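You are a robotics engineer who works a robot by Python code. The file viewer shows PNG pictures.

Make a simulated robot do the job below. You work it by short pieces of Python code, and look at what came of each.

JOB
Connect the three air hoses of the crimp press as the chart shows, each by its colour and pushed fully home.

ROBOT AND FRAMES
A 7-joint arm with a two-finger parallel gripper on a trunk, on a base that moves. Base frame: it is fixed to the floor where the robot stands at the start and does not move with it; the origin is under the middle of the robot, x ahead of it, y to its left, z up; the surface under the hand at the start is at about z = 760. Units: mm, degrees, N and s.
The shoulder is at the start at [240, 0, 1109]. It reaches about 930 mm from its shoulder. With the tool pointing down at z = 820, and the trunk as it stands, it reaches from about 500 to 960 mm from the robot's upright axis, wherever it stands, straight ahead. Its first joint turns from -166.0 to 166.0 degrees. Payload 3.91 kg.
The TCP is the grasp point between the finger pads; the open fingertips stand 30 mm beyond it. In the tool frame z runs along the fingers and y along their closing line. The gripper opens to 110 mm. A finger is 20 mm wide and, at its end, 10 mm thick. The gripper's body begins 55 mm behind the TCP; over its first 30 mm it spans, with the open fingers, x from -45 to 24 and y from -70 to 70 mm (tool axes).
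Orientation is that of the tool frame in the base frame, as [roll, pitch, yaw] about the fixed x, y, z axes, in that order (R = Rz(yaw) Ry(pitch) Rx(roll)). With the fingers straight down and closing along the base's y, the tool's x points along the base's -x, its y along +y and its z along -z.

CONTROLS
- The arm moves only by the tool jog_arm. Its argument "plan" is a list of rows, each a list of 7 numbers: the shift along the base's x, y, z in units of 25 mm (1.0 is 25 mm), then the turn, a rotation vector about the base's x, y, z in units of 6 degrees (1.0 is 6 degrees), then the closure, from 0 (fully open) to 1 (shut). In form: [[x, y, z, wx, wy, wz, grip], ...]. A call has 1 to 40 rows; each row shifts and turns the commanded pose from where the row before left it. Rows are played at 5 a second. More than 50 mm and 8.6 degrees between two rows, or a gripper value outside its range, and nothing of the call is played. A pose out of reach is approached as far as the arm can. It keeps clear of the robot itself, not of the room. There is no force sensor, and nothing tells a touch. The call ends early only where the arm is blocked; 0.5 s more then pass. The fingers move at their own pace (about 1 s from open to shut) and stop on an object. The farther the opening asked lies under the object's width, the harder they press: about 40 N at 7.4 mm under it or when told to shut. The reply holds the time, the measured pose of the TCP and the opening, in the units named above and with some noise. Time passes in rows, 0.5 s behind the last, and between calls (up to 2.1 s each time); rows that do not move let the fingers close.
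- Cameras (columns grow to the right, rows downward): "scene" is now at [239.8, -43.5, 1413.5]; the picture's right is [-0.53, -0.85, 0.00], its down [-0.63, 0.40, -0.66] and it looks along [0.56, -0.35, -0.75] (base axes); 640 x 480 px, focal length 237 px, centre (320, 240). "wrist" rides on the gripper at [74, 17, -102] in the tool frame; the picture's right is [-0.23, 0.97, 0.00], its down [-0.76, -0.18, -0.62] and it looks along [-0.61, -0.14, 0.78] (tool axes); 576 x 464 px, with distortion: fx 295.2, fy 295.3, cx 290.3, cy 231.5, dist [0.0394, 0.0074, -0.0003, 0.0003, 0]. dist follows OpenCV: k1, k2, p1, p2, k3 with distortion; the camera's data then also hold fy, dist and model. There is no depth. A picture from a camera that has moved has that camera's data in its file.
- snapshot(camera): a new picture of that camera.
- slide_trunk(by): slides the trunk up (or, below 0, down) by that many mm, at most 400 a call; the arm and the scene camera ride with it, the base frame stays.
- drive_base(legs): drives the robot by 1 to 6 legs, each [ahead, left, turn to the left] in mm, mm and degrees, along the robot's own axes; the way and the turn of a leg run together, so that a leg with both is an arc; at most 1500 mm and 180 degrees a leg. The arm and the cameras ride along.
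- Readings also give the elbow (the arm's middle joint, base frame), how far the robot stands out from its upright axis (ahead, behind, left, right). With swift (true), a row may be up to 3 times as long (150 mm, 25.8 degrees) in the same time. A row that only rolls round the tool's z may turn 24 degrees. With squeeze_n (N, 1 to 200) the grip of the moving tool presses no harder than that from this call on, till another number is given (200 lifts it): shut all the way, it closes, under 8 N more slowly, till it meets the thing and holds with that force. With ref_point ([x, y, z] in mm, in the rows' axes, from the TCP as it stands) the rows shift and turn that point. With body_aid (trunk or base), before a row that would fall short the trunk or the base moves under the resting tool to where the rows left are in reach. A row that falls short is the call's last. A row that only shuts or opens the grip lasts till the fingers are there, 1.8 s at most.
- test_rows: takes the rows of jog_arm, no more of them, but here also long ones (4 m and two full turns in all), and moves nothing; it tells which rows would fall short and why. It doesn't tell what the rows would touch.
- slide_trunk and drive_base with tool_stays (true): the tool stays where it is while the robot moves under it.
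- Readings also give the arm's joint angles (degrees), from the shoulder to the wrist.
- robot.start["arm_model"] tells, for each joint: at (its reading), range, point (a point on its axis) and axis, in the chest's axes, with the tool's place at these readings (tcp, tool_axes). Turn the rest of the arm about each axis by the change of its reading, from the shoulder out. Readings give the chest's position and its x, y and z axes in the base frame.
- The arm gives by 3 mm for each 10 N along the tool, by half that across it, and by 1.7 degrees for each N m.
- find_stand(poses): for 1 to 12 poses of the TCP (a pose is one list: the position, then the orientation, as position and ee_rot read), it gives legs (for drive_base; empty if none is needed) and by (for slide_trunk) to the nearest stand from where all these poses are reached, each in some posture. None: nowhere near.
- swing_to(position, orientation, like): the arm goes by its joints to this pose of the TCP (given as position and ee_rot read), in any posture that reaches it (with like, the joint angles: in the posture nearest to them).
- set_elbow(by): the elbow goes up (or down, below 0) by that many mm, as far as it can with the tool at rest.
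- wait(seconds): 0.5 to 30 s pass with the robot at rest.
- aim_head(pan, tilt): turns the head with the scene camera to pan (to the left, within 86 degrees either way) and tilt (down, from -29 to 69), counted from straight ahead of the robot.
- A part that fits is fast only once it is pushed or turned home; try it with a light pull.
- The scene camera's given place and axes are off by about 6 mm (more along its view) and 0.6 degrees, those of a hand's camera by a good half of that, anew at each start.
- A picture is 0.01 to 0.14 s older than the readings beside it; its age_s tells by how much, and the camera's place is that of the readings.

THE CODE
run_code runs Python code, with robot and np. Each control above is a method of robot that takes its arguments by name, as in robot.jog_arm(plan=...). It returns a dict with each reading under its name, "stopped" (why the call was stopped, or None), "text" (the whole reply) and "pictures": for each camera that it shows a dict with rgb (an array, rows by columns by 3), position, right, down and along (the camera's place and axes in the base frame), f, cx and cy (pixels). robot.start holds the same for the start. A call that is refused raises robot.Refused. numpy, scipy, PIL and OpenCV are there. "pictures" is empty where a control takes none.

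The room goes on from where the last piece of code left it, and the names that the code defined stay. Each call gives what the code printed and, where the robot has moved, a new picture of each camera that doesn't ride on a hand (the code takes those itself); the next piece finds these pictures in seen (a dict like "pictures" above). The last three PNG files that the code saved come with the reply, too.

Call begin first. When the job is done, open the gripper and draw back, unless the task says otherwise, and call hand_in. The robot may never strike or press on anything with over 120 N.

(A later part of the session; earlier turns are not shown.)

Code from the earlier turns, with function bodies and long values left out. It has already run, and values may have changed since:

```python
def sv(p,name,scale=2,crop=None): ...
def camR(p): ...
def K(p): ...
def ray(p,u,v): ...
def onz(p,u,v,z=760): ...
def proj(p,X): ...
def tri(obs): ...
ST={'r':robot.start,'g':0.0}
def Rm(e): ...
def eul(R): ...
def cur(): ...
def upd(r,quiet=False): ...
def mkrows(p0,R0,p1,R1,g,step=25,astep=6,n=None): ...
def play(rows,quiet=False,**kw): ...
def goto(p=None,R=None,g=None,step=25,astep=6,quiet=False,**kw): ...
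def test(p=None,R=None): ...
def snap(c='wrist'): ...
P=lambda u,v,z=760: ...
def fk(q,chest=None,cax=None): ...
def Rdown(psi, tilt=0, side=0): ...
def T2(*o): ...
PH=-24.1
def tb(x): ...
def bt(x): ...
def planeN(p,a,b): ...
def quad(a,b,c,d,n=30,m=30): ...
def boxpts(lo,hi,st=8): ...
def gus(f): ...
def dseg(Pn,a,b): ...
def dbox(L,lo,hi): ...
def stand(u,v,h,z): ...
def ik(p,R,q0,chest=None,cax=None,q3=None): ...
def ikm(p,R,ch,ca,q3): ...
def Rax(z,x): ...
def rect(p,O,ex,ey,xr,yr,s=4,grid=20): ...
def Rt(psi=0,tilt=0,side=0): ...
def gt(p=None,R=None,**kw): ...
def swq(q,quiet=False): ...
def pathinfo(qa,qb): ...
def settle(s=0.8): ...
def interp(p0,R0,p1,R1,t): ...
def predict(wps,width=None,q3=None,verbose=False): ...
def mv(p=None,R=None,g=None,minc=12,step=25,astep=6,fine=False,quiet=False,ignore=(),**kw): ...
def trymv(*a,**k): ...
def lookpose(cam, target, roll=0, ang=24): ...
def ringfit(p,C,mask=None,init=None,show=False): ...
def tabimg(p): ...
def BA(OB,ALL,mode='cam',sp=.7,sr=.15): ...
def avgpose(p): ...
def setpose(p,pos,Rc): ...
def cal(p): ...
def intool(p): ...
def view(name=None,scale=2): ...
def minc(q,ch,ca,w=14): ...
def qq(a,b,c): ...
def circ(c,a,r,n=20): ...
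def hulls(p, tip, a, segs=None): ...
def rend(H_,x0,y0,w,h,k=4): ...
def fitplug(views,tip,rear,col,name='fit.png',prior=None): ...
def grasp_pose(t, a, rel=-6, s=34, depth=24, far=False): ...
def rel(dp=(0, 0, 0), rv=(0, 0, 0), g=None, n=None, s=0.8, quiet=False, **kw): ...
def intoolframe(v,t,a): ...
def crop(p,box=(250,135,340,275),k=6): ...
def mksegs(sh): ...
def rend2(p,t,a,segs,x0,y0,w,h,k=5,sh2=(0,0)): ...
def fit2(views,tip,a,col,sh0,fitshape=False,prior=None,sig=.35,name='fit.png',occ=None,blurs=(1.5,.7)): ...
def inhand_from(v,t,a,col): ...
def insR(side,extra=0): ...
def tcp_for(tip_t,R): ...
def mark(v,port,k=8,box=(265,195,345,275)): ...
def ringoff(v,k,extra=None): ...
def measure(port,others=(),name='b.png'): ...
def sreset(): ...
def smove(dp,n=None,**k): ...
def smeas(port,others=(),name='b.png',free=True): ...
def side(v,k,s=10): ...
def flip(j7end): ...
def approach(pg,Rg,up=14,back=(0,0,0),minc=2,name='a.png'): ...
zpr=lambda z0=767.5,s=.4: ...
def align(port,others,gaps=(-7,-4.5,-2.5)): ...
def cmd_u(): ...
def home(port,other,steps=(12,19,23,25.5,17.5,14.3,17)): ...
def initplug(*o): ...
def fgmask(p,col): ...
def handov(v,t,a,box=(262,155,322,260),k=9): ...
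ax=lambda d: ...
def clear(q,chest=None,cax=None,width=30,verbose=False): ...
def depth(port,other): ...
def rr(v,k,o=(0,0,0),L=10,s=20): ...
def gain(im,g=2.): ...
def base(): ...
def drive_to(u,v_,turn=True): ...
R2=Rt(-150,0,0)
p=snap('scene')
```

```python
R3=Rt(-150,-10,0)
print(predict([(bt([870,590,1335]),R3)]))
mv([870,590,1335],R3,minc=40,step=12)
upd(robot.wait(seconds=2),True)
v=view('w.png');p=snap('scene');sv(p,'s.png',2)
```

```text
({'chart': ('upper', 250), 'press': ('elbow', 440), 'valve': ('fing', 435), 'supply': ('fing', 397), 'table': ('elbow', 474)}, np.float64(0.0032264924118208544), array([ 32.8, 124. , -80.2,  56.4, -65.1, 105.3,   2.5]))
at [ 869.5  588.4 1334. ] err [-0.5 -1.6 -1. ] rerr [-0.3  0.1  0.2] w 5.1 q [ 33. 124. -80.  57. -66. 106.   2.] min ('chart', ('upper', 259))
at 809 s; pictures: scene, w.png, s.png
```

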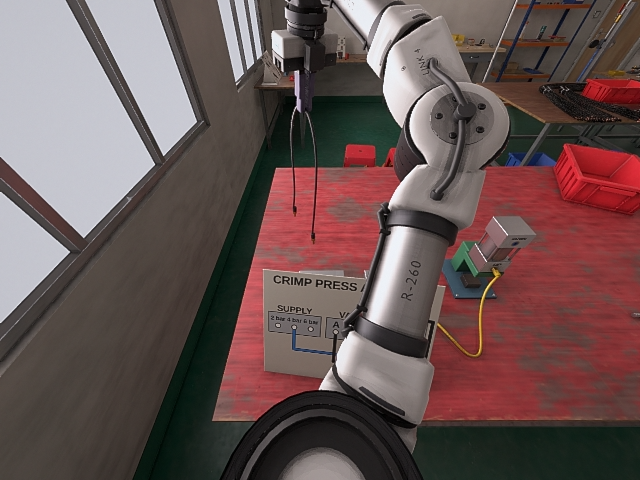

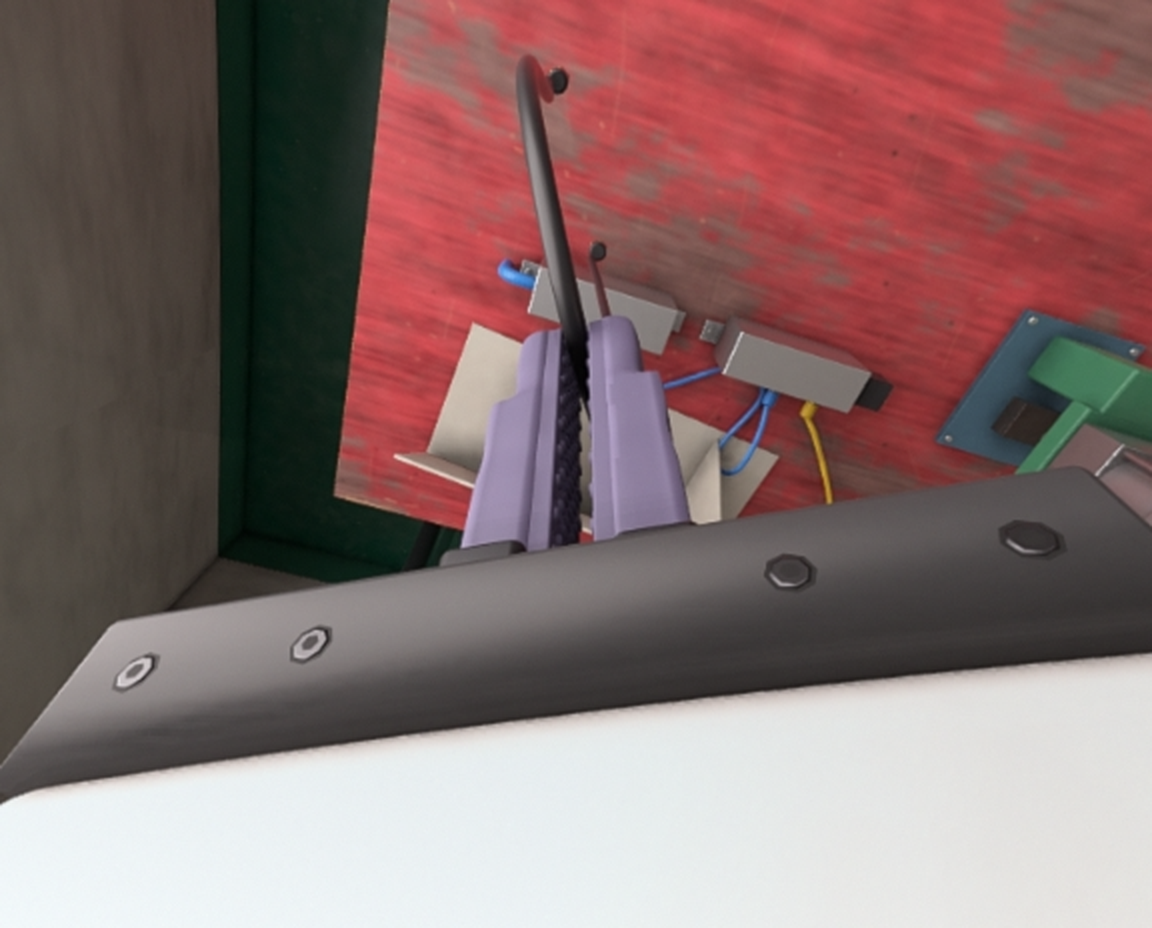

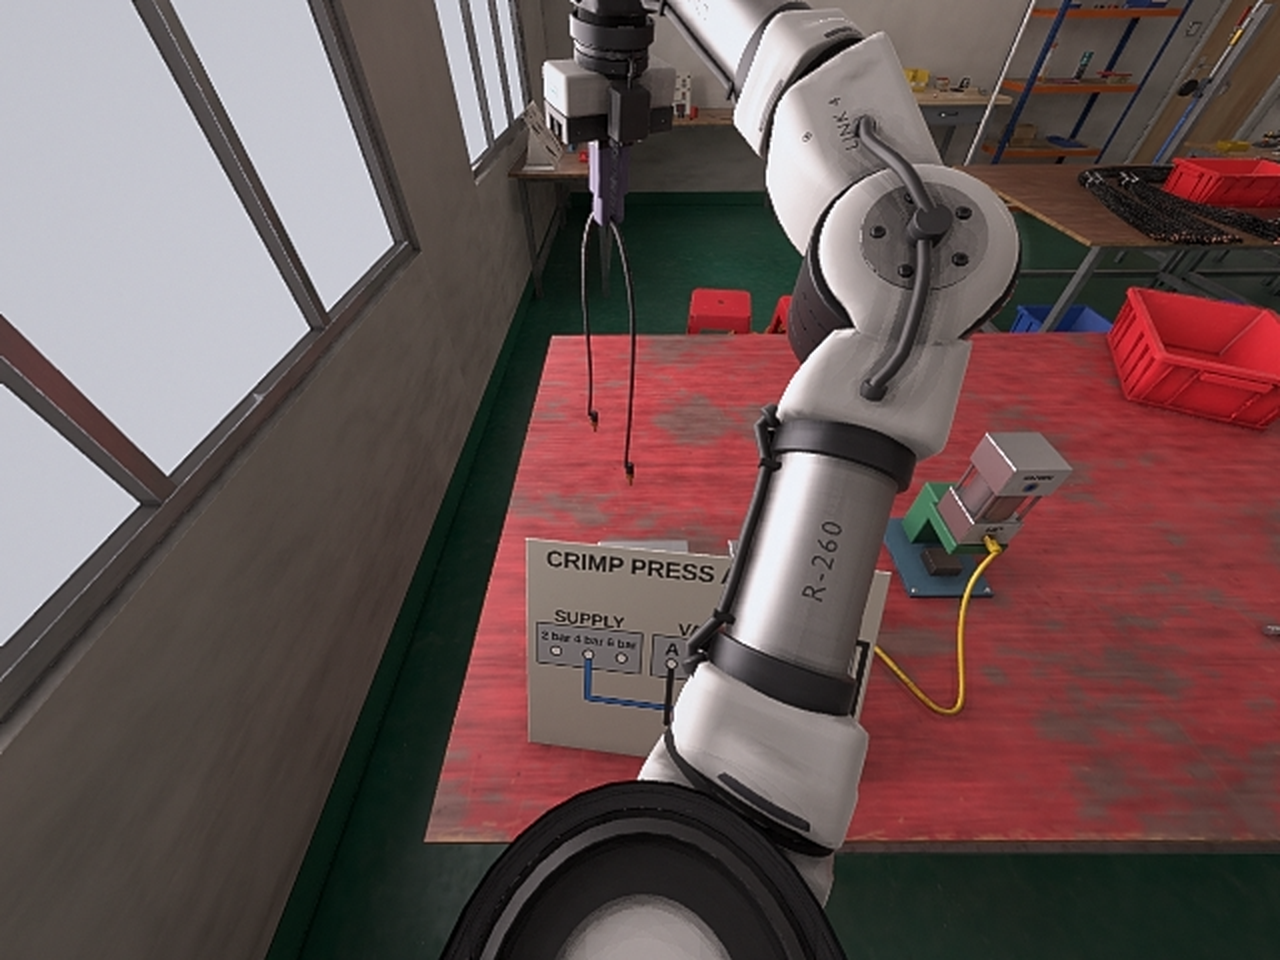

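```python
for o in (((p,594,417),(v,559,78)),((p,629,468),(v,598,251))):
    x,res=T2(*o);print(tb(x),res)
q=np.array(ST['r']['joint angles'])
for bv in (240,100,0):
    ch,ca=stand(43,bv,PH,1166);qq_=q.copy()
    for pp,R in [((870,280,1335),R3),((800,235,1335),R3),((720,190,1335),R3),((600,120,1335),R3),((570,0,1335),R3),((600,-200,1335),R3)]:
        qq_,e=ik(bt(np.array(pp,float)),R,qq_,ch,ca,q3=-70);print(bv,pp,round(e,1),qq_.round())
```

```text
[941.5 638.8 982.7] [[-0.6, -0.0], [1.5, 0.4]]
[844.2 579.3 956.5] [[-0.9, 0.1], [1.8, 0.5]]
240 (870, 280, 1335) 0.0 [ 29. 118. -70.  55. -77. 111.   4.]
240 (800, 235, 1335) 0.0 [ 49. 123. -70.  75. -62. 105.   8.]
240 (720, 190, 1335) 0.0 [ 67. 124. -62.  91. -54. 102.   9.]
240 (600, 120, 1335) 0.0 [ 96. 124. -51. 106. -43. 101.   1.]
240 (570, 0, 1335) 0.0 [109. 124. -56.  99. -44. 102. -20.]
240 (600, -200, 1335) 0.0 [ 93. 119. -70.  61. -63. 113. -48.]
100 (870, 280, 1335) 0.0 [ 10. 117. -70.  46. -85. 113.  12.]
100 (800, 235, 1335) 0.0 [ 30. 121. -70.  72. -68. 107.  22.]
100 (720, 190, 1335) 0.0 [ 48. 124. -62.  91. -58. 103.  28.]
100 (600, 120, 1335) 0.0 [ 75. 124. -46. 110. -45. 101.  28.]
100 (570, 0, 1335) 0.0 [100. 124. -46. 111. -40. 100.   4.]
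100 (600, -200, 1335) 0.0 [103. 124. -64.  88. -49. 104. -28.]
0 (870, 280, 1335) 0.0 [-13. 118. -70.  22. -99. 113.   7.]
0 (800, 235, 1335) 0.0 [ 13. 119. -70.  63. -76. 110.  28.]
0 (720, 190, 1335) 0.0 [ 31. 124. -66.  85. -62. 105.  37.]
0 (600, 120, 1335) 0.0 [ 53. 124. -49. 108. -49. 103.  45.]
0 (570, 0, 1335) 0.0 [ 83. 124. -42. 114. -41. 101.  25.]
0 (600, -200, 1335) 0.0 [102. 124. -56. 100. -45. 102. -13.]
at 809 s; pictures: none, as the robot has not moved
```

```python
mv([850,585,1300],R3,minc=40,step=12)
drive_to(43,255)
r=settle();print(tb(cur()[0]),r['width'])
def drive_stay(u,v_):
    (u0,v0),h=base();d=bt([u-u0,v_-v0,0]);c,s=np.cos(np.radians(h)),np.sin(np.radians(h))
    r=robot.drive_base(legs=[[float(c*d[0]+s*d[1]),float(-s*d[0]+c*d[1]),0.]],tool_stays=True);upd(r,True);print(base(),r['stopped']);return r
mv([800,240,1300],R3,minc=40,step=10)
drive_stay(40,50)
r=settle();print(tb(cur()[0]),r['width'],np.round(r['joint angles']))
v=view('w.png')
```

```text
at [ 850.2  585.7 1300.9] err [0.2 0.7 0.9] rerr [ 0.2 -0.1 -0.1] w 5.1 q [ 39. 119. -74.  70. -68. 103.   9.] min ('chart', ('upper', 249))
(array([ 48.6, 266.1]), -23.8) None
[ 850.1  300.5 1300.7] 5.1
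at [ 799.3  239.9 1300.3] err [-0.7 -0.1  0.3] rerr [ 0.1 -0.  -0.1] w 5.1 q [ 53. 118. -68.  82. -65. 104.  10.] min ('chart', ('upper', 270))
(array([41.7, 52.8]), -23.5) None
[ 801.3  244.  1300.8] 5.1 [ 26. 123. -77.  73. -65. 100.  26.]
at 827 s; pictures: scene, w.png
```

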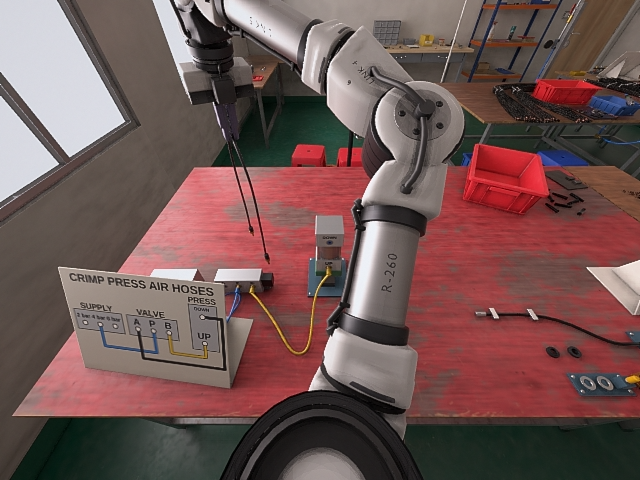

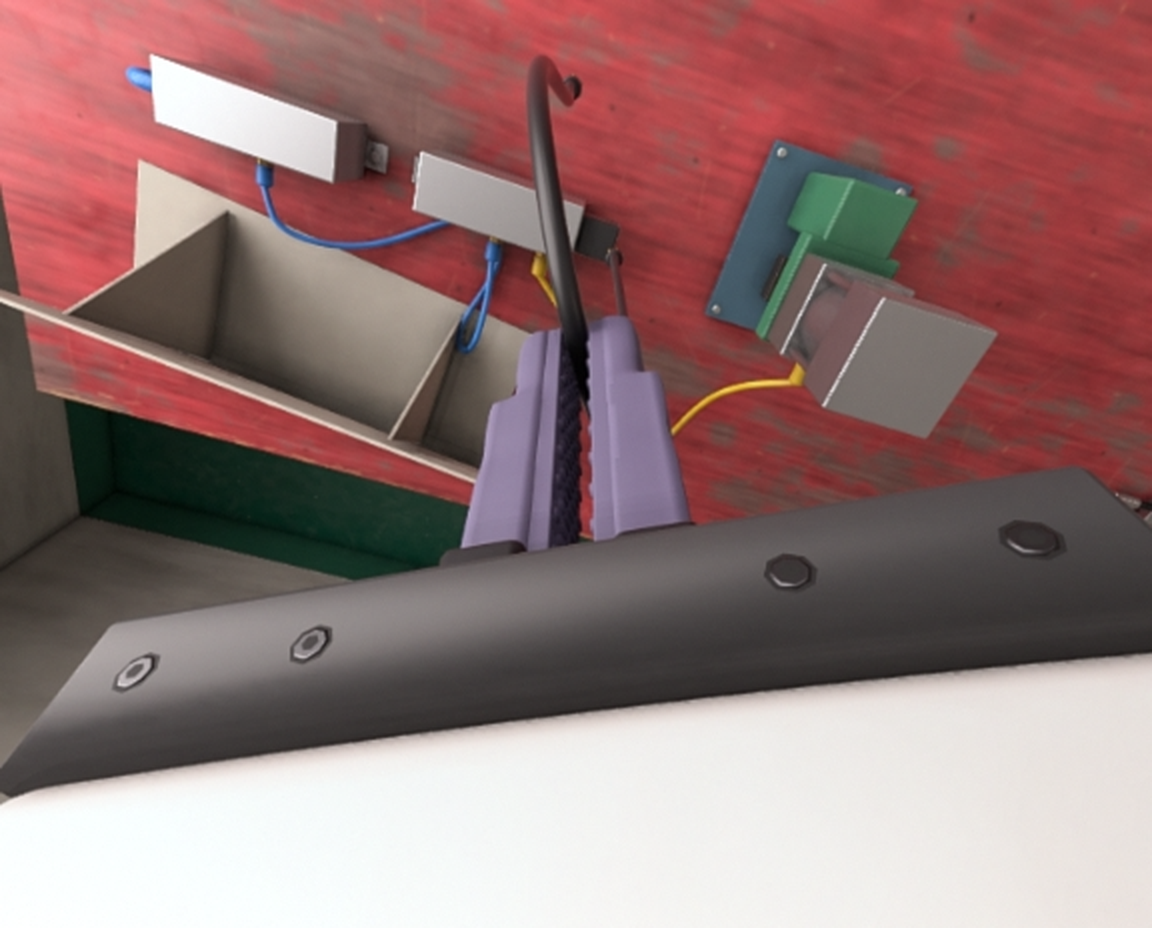

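```python
mv([720,175,1305],R3,minc=40,step=10)
mv([600,115,1305],R3,minc=40,step=10)
v=view('w0.png')
mv([560,50,1305],R3,minc=40,step=10)
v=view('w.png')
```

```text
at [ 720.2  174.8 1305.6] err [ 0.2 -0.2  0.6] rerr [ 0.1 -0.  -0.1] w 5.1 q [ 42. 117. -61.  94. -64. 106.  35.] min ('press', ('fing', 249))
at [ 599.   116.  1302.9] err [-1.   1.  -2.1] rerr [-0.1  0.1  0.2] w 5.1 q [ 58. 113. -45. 114. -54. 108.  44.] min ('press', ('fing', 267))
at [ 557.6   48.3 1305.7] err [-2.4 -1.7  0.7] rerr [-0.1  0.1  0.2] w 5.1 q [ 74. 112. -39. 119. -47. 109.  36.] min ('press', ('fing', 290))
at 842 s; pictures: scene, w0.png, w.png
```

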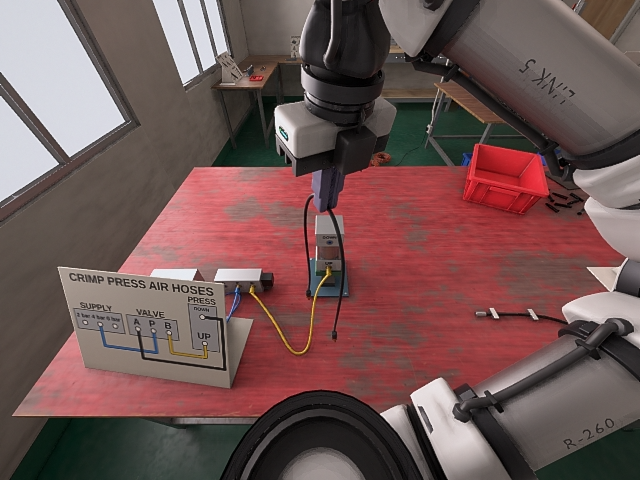

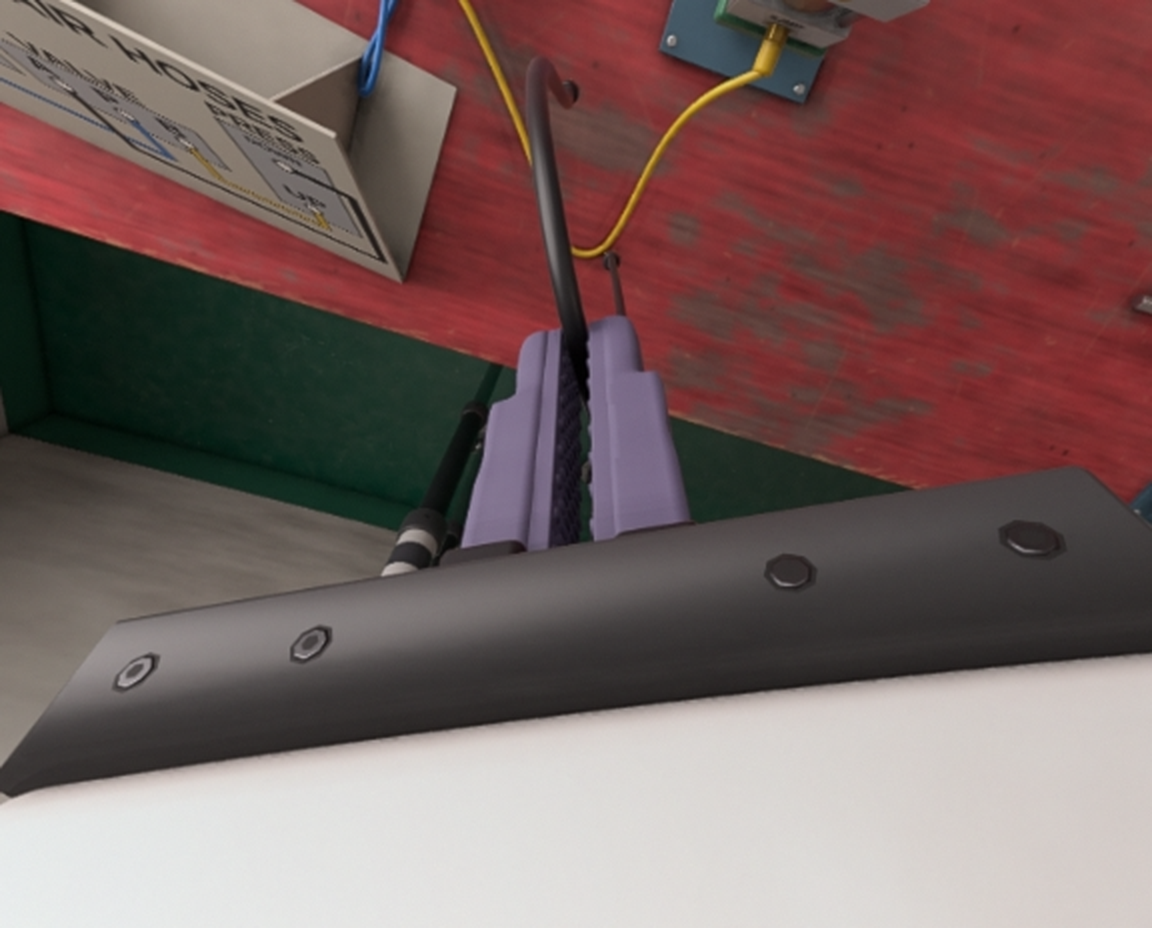

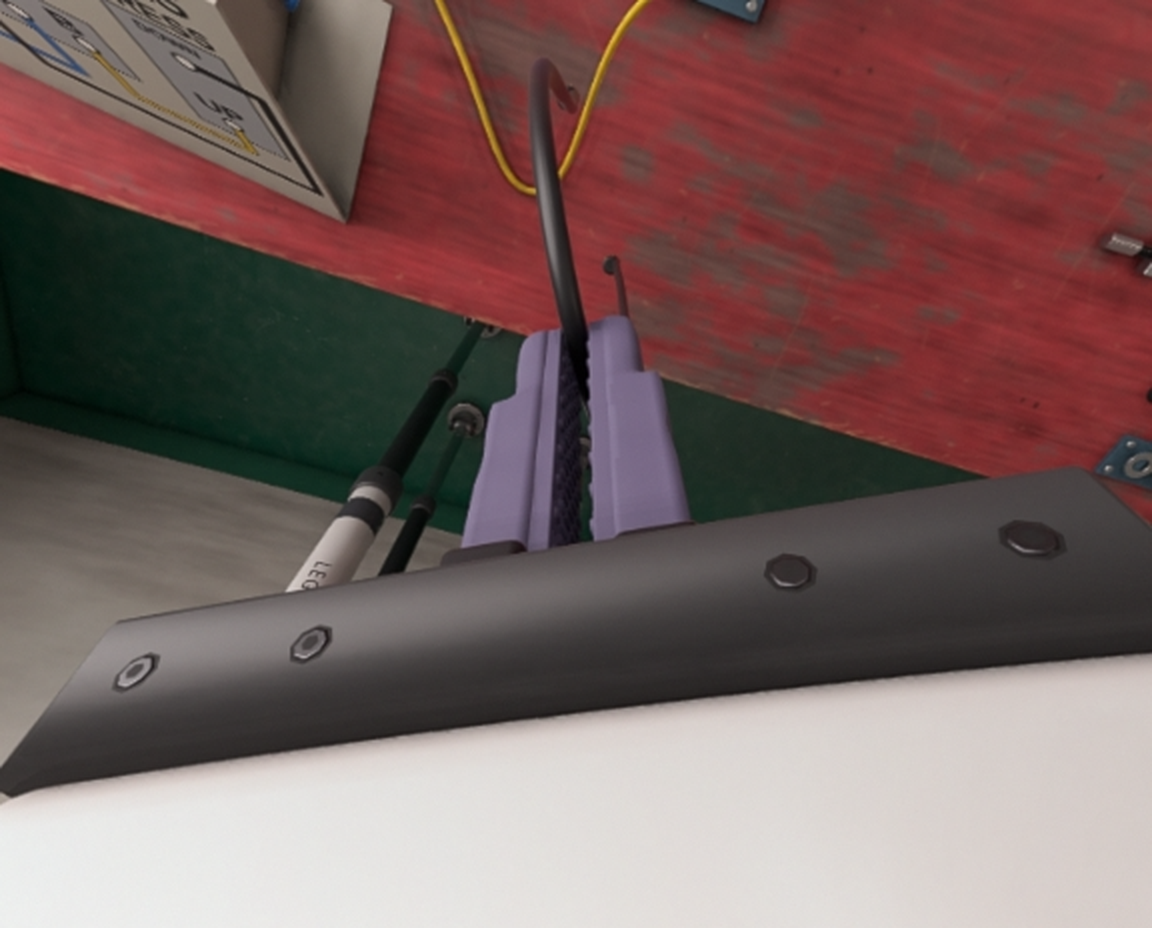

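```python
drive_to(20,-90)
r=settle();print(tb(cur()[0]),r['width'])
R4=Rt(-90,0,10)
print(predict([(bt([600,-200,1290]),R3),(bt([780,-210,1250]),R4)]))
mv([600,-200,1290],R3,minc=40,step=12)
mv([780,-210,1240],R4,minc=40,step=12,astep=3)
upd(robot.wait(seconds=2),True)
v=view('w.png');p=snap('scene');sv(p,'s.png',2)
```

```text
(array([ 19.2, -88.4]), -23.2) None
[ 537.5  -88.3 1306.7] 5.5
({'chart': ('fing', 445), 'press': ('fing', 264), 'valve': ('fing', 582), 'supply': ('fing', 749), 'table': ('elbow', 367)}, np.float64(0.0011271788596791603), array([ 55.9, 100.8, -57.1,  84.5, -87. , 115. , -57.9]))
at [ 597.1 -201.2 1290.7] err [-2.9 -1.2  0.7] rerr [0.  0.1 0. ] w 5.5 q [ 85. 111. -50. 110. -55. 107.  11.] min ('press', ('fing', 317))
at [ 784.5 -209.9 1238.9] err [ 4.5  0.1 -1.1] rerr [0.1 0.  0. ] w 5.2 q [ 61. 108. -67.  85. -78. 105. -59.] min ('press', ('fing', 256))
at 864 s; pictures: scene, w.png, s.png
```

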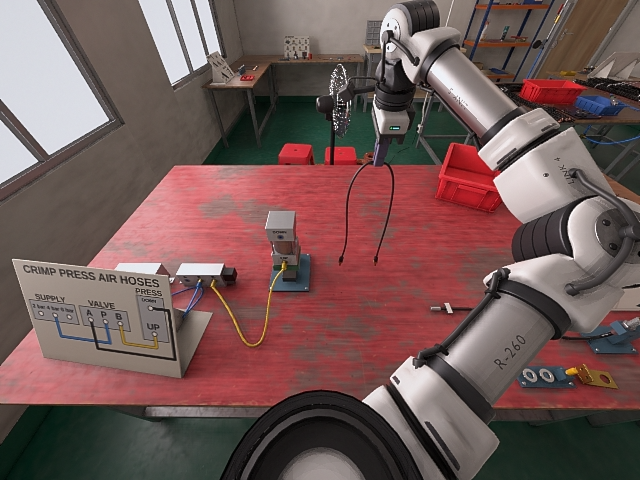

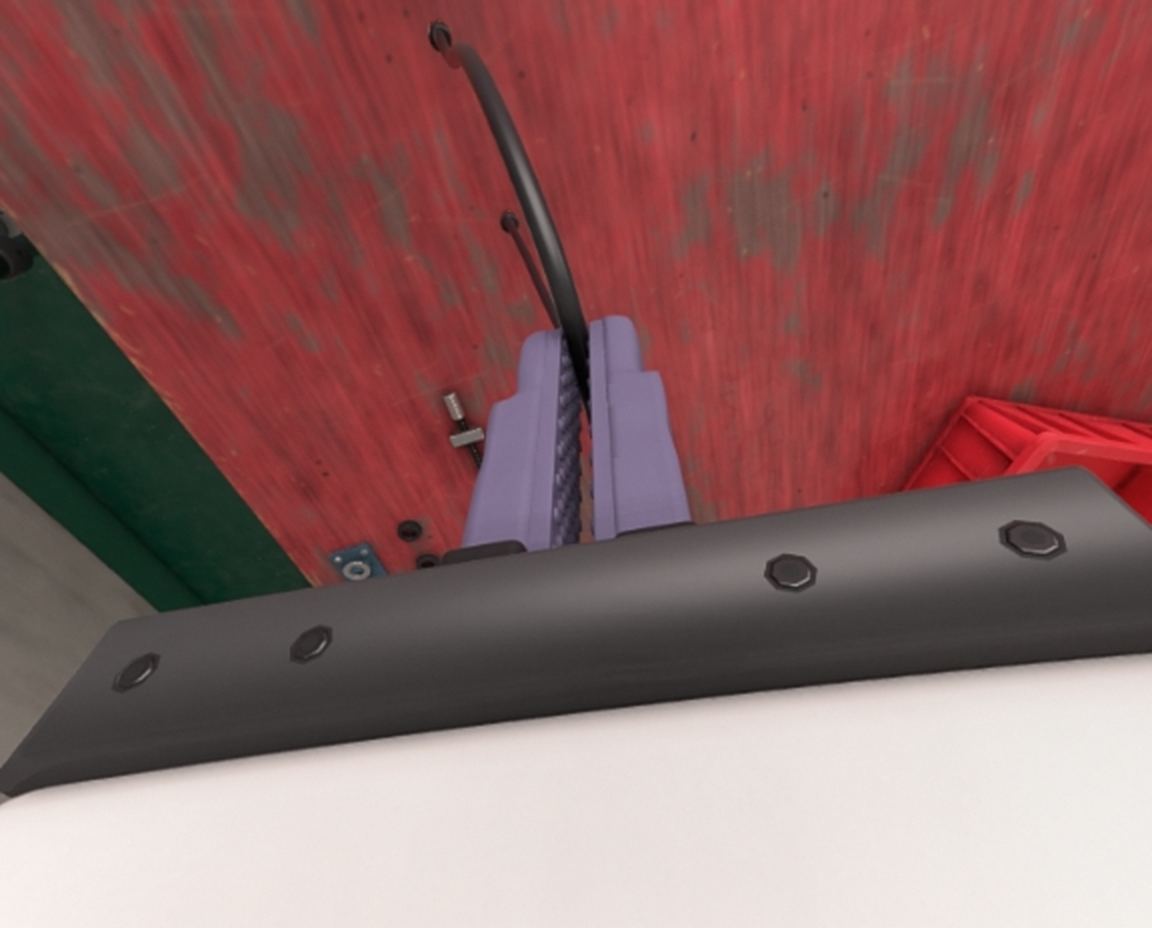

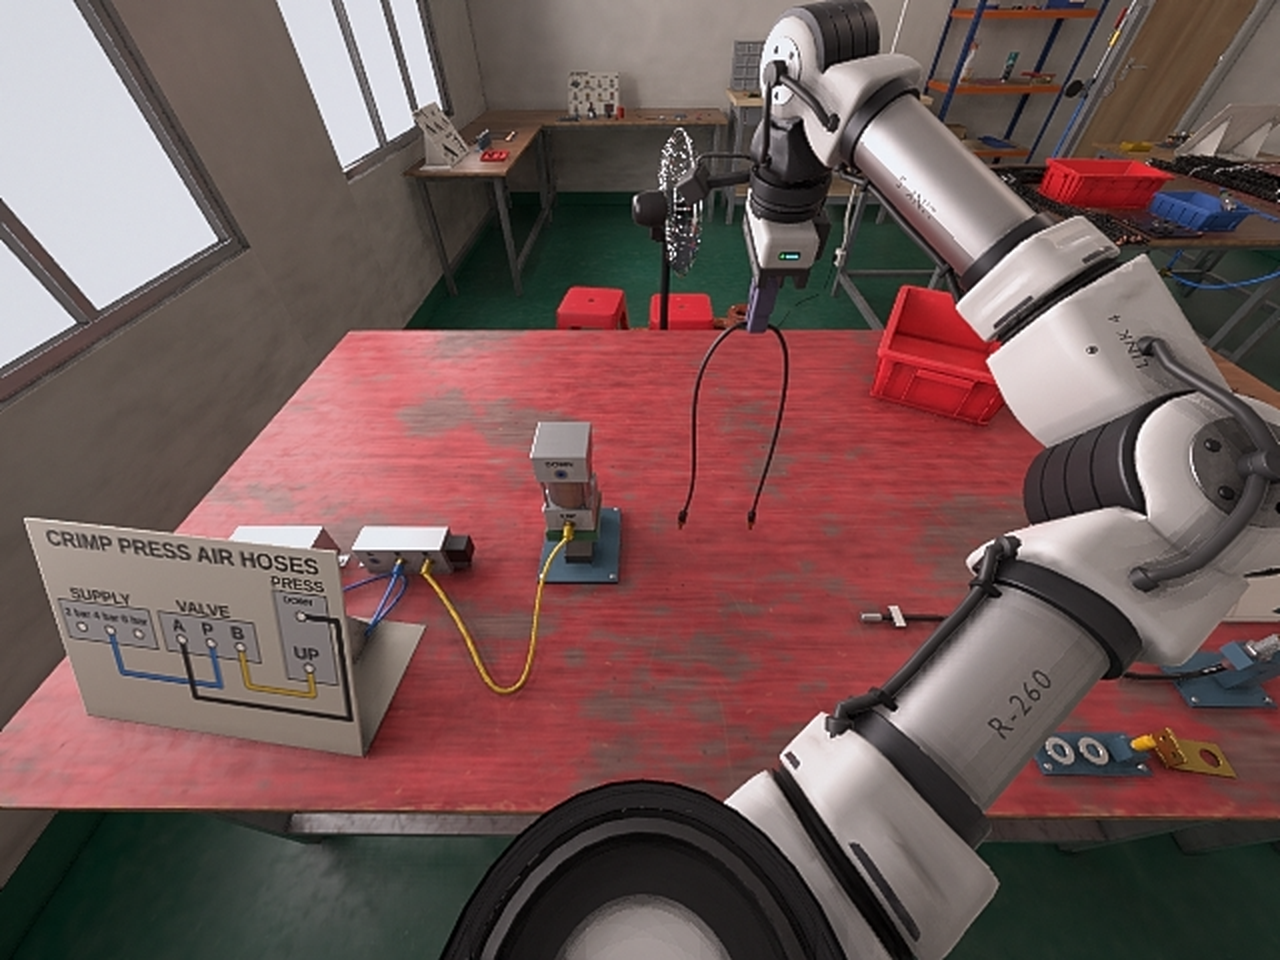

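```python
print(tb(ST['r']['elbow']))
R5=Rt(-75,0,5)
path=[(850,-195,1190),(780,-215,1150),(690,-240,1075),(600,-265,980),(530,-285,880),(490,-297,800)]
print(predict([(bt(np.array(x,float)),R5) for x in path],q3=-100))
mv(path[0],R5,minc=40,step=10,astep=3)
upd(robot.wait(seconds=1.5),True)
mv(path[1],R5,minc=40,step=10)
mv(path[2],R5,minc=40,step=12)
print(tb(ST['r']['elbow']))
```

```text
[ 458.2 -358.2 1293.7]
({'chart': ('cam', 431), 'press': ('cam', 183), 'valve': ('cam', 474), 'supply': ('cam', 695), 'table': ('elbow', -27)}, np.float64(0.005955913300571284), array([ 136.3,   32.4, -105.6,  134.1, -141.7,  114.3, -111.8]))
at [ 848.6 -194.5 1190.3] err [-1.4  0.5  0.3] rerr [ 0.1 -0.1 -0.1] w 5.3 q [ 49. 105. -74.  71. -81. 104. -79.] min ('press', ('fing', 216))
at [ 780.7 -216.5 1150.5] err [ 0.7 -1.5  0.5] rerr [0.  0.2 0. ] w 5.3 q [ 63. 104. -75.  90. -77. 100. -74.] min ('press', ('fing', 214))
at [ 688.6 -240.3 1074.5] err [-1.4 -0.3 -0.5] rerr [ 0.1 -0.4  0. ] w 5.3 q [ 79.  96. -77. 113. -81.  95. -69.] min ('press', ('cam', 187))
[ 364.3 -423.5 1212.6]
at 880 s; pictures: scene
```

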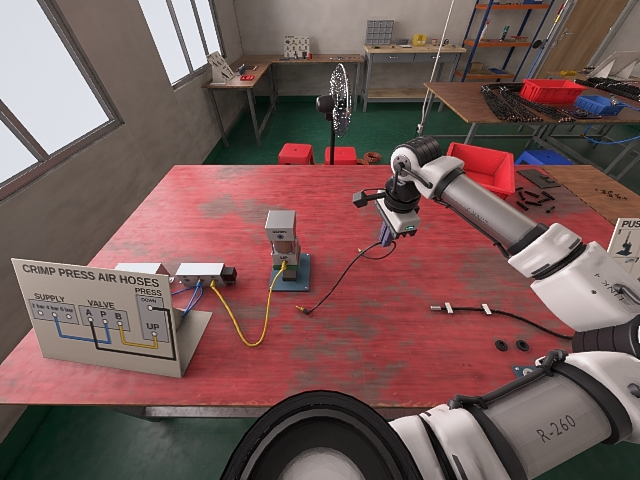

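```python
v=view('w.png');p=snap('scene');sv(p,'s.png',5,(260,180,460,340))
```

```text
at 880 s; pictures: w.png, s.png
```

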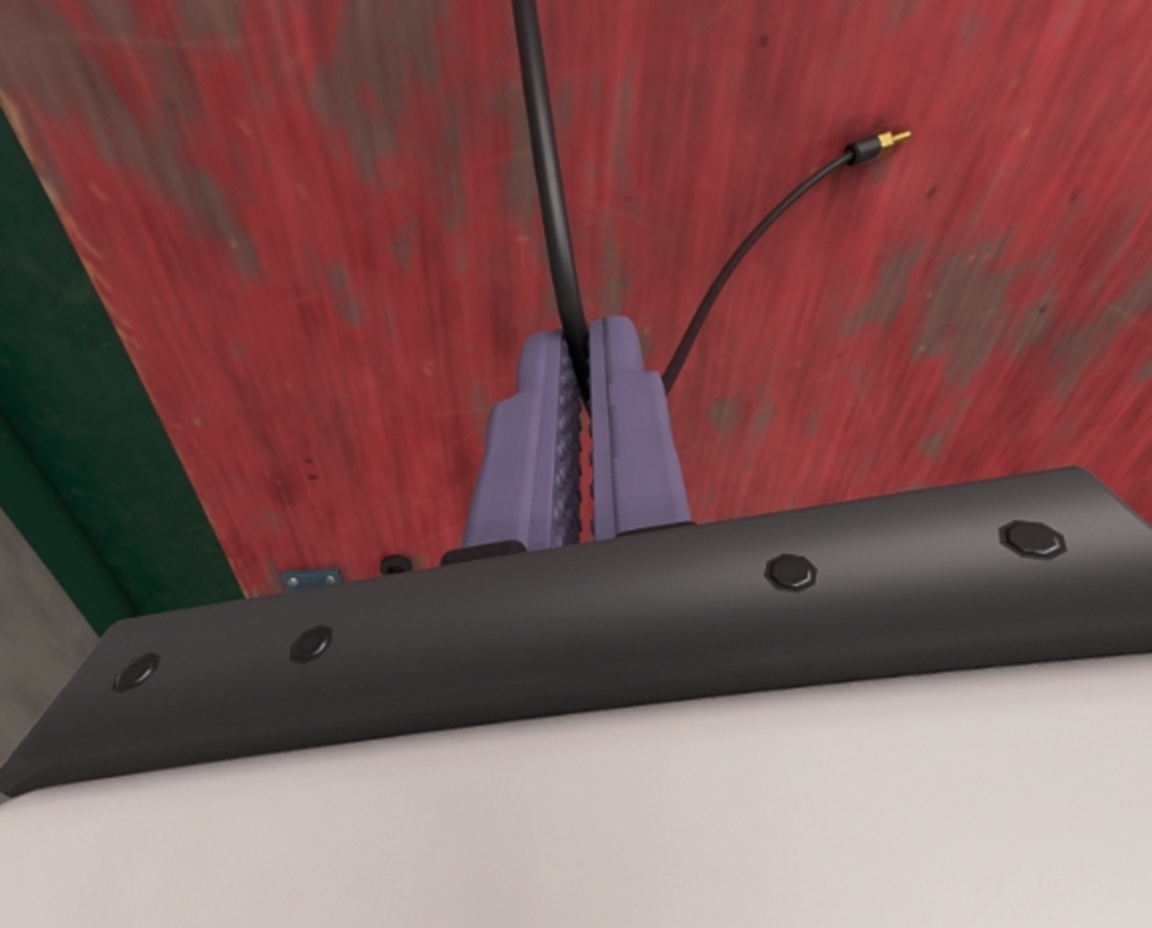

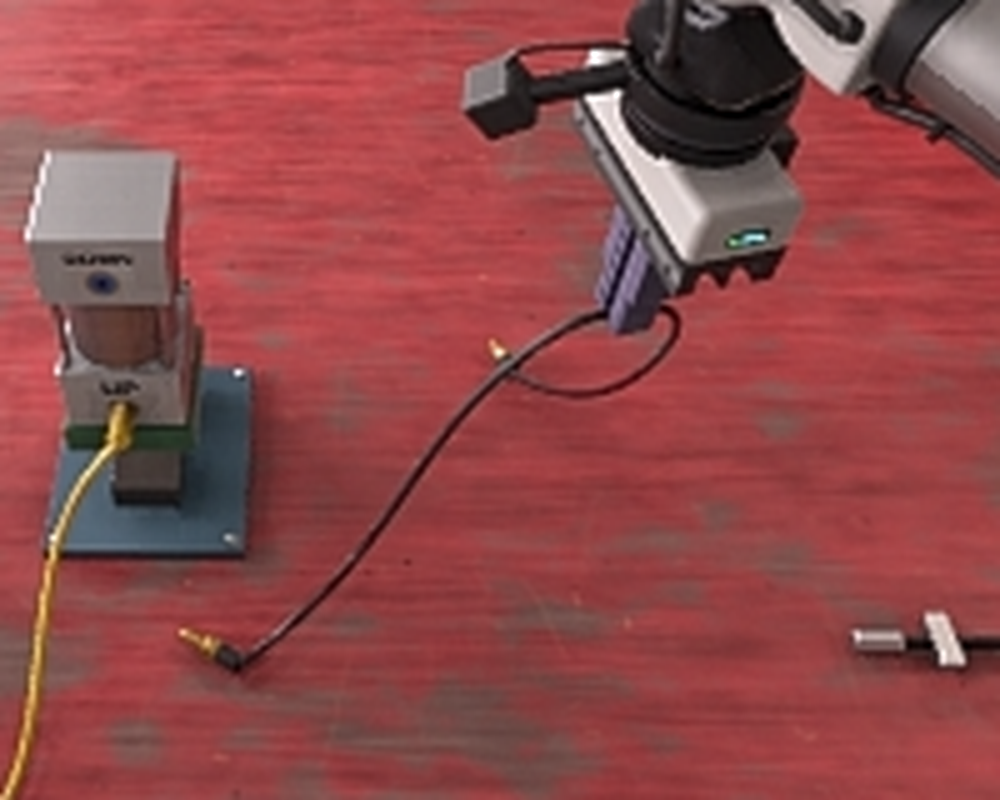

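```python
r=robot.set_elbow(by=120);upd(r);r=settle()
R5b=Rt(-75,0,0)
for q3 in (-110,-125,-140):
  for path in ([(620,-265,980),(570,-285,880),(540,-297,795)],):
    print(q3,predict([(bt(np.array(x,float)),R5b) for x in path],q3=q3))
```

```text
t 880.8 pos [529.8, -500.0, 1075.7] rot [174.8, 0.0, 80.9] w 5.3 stop None
   q [81.3, 114.4, -88.1, 112.6, -68.2, 77.5, -73.8] elbow [151.8, -508.2, 1311.6]
-110 ({'chart': ('cam', 431), 'press': ('cam', 178), 'valve': ('cam', 454), 'supply': ('cam', 686), 'table': ('body', 83)}, np.float64(0.006771823632634091), array([ 105. ,   74.2, -110. ,  126. , -114.6,   83.9,  -79.1]))
-125 ({'chart': ('cam', 431), 'press': ('cam', 178), 'valve': ('cam', 454), 'supply': ('cam', 686), 'table': ('body', 83)}, np.float64(0.014611968432965347), array([  91.3,  100.8, -125. ,  126. , -102.6,   55.5,  -69. ]))
-140 ({'chart': ('cam', 431), 'press': ('cam', 178), 'valve': ('cam', 454), 'supply': ('cam', 686), 'table': ('body', 83)}, np.float64(0.022452231964412424), array([  76.9,  115.8, -140. ,  126. ,  -95.2,   35.5,  -64.7]))
at 882 s; pictures: scene
```

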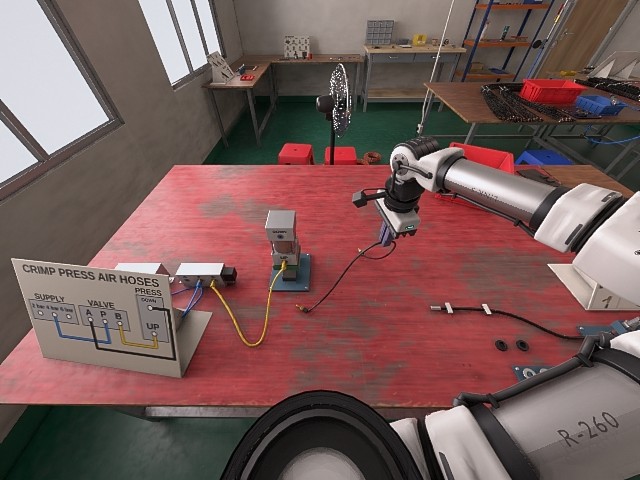

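```python
mv((630,-275,980),R5b,minc=40,step=12);print(tb(ST['r']['elbow']))
mv((580,-295,890),R5b,minc=40,step=12);print(tb(ST['r']['elbow']))
v=view('w.png');p=snap('scene');sv(p,'s.png',5,(260,220,460,380))
```

```text
at [ 629.4 -273.   979.6] err [-0.6  2.  -0.4] rerr [-0.4 -0.2  0.2] w 5.3 q [ 88. 104. -94. 121. -81.  80. -73.] min ('press', ('cam', 189))
[ 310.5 -430.2 1246.4]
at [ 581.  -295.2  890.3] err [ 1.  -0.2  0.3] rerr [0.2 0.3 0. ] w 5.3 q [  94.   98. -106.  125.  -92.   73.  -74.] min ('table', ('body', 178))
[ 266.7 -443.6 1202. ]
at 890 s; pictures: scene, w.png, s.png
```

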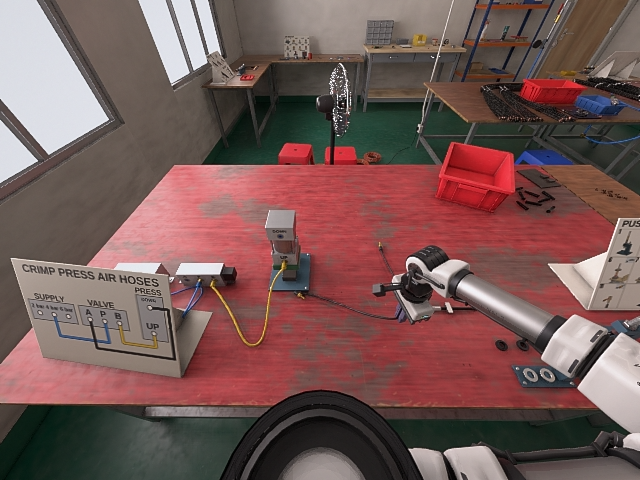

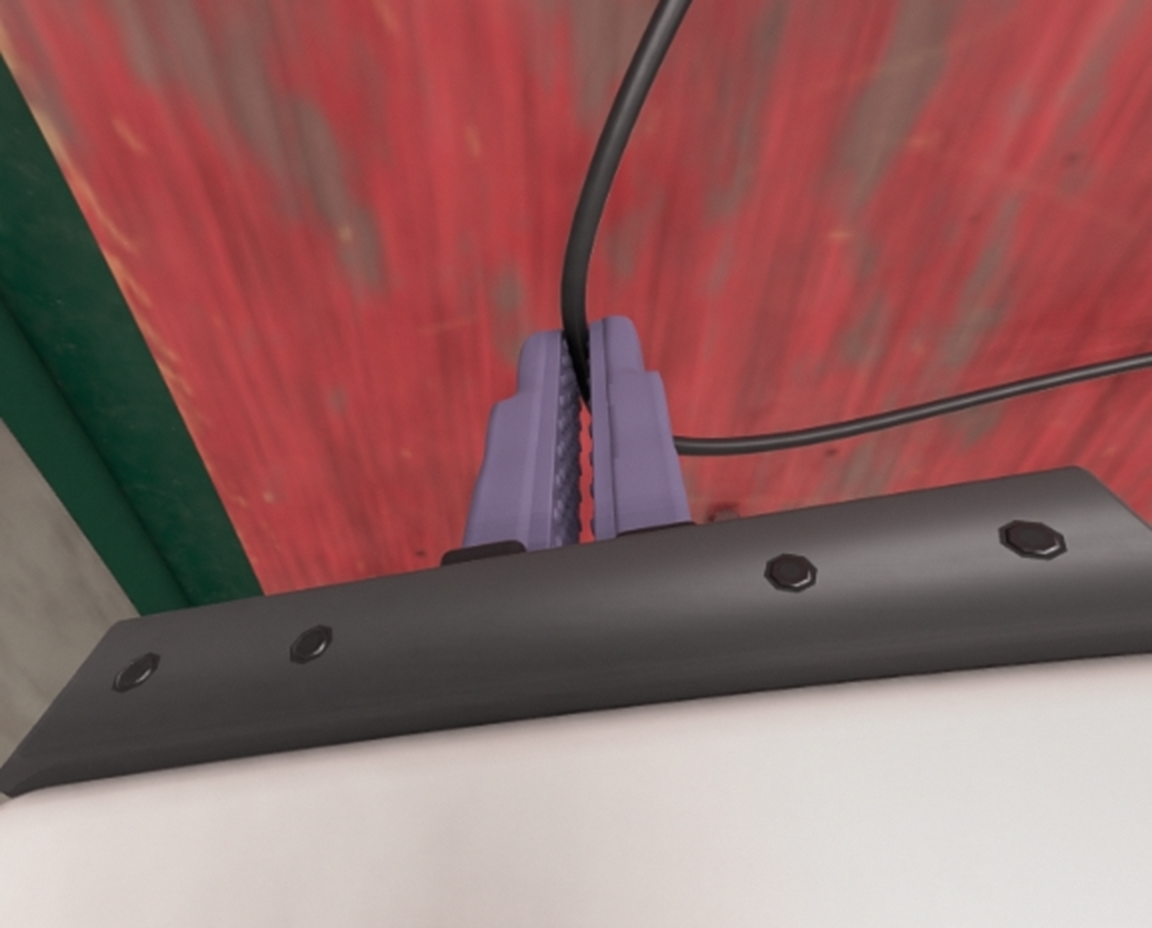

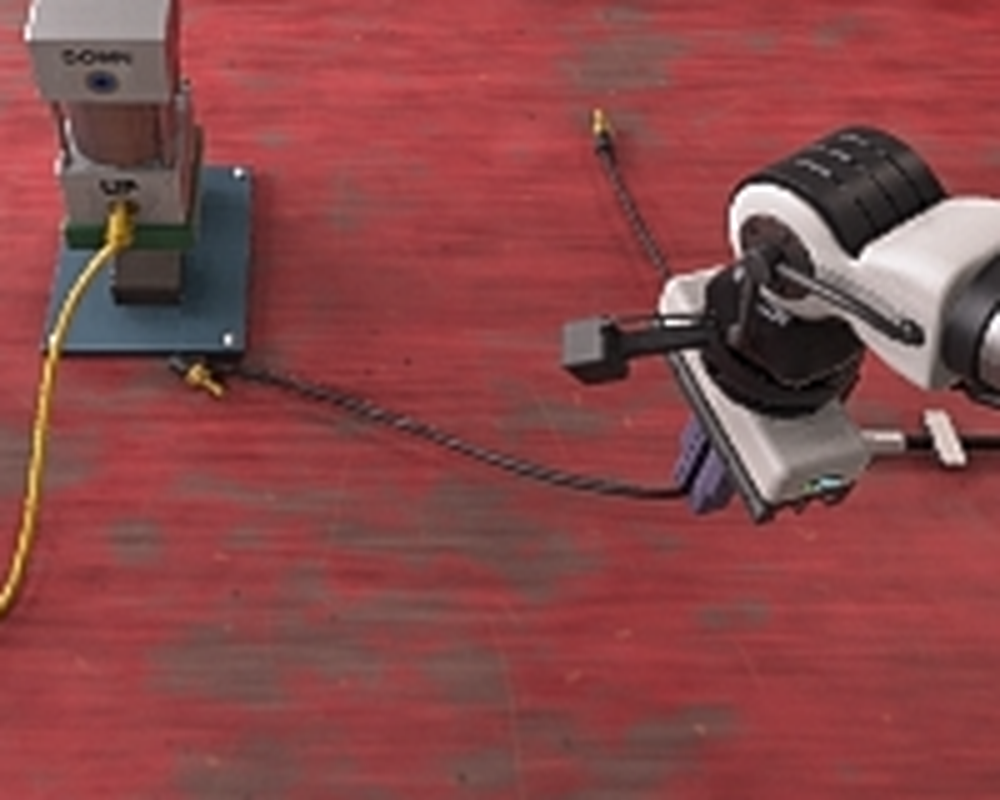

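```python
r=robot.set_elbow(by=50);upd(r,True);r=settle()
mv((510,-320,870),R5b,minc=40,step=10);print(tb(ST['r']['elbow']))
mv((495,-325,797),R5b,minc=20,step=10);print(tb(ST['r']['elbow']))
p=snap('scene');sv(p,'s0.png',5,(260,220,460,380))
rel(g=.75,n=2,squeeze_n=200)
rel([0,0,80])
v=view('w.png');p=snap('scene');sv(p,'s.png',5,(260,220,460,380))
```

```text
at [ 511.9 -322.4  872.9] err [ 1.9 -2.4  2.9] rerr [ 0.2 -0.3 -0. ] w 5.3 q [ 103.  108. -115.  132.  -93.   60.  -78.] min ('table', ('body', 158))
[ 217.5 -431.2 1256.9]
at [ 494.3 -323.7  796.1] err [-0.7  1.3 -0.9] rerr [-0.2  0.1  0.1] w 5.3 q [ 101.  101. -126.  129. -105.   56.  -75.] min ('table', ('body', 82))
[ 223.2 -438.4 1210.4]
at [ 494.3 -323.7  796.1] w 27.3 stop None q [ 101.  101. -126.  129. -105.   56.  -75.] min ('table', ('body', 82))
at [ 492.8 -321.9  873.6] w 27.3 stop None q [ 105.  110. -116.  134.  -93.   58.  -79.] min ('table', ('body', 160))
at 902 s; pictures: scene, s0.png, w.png, s.png
```

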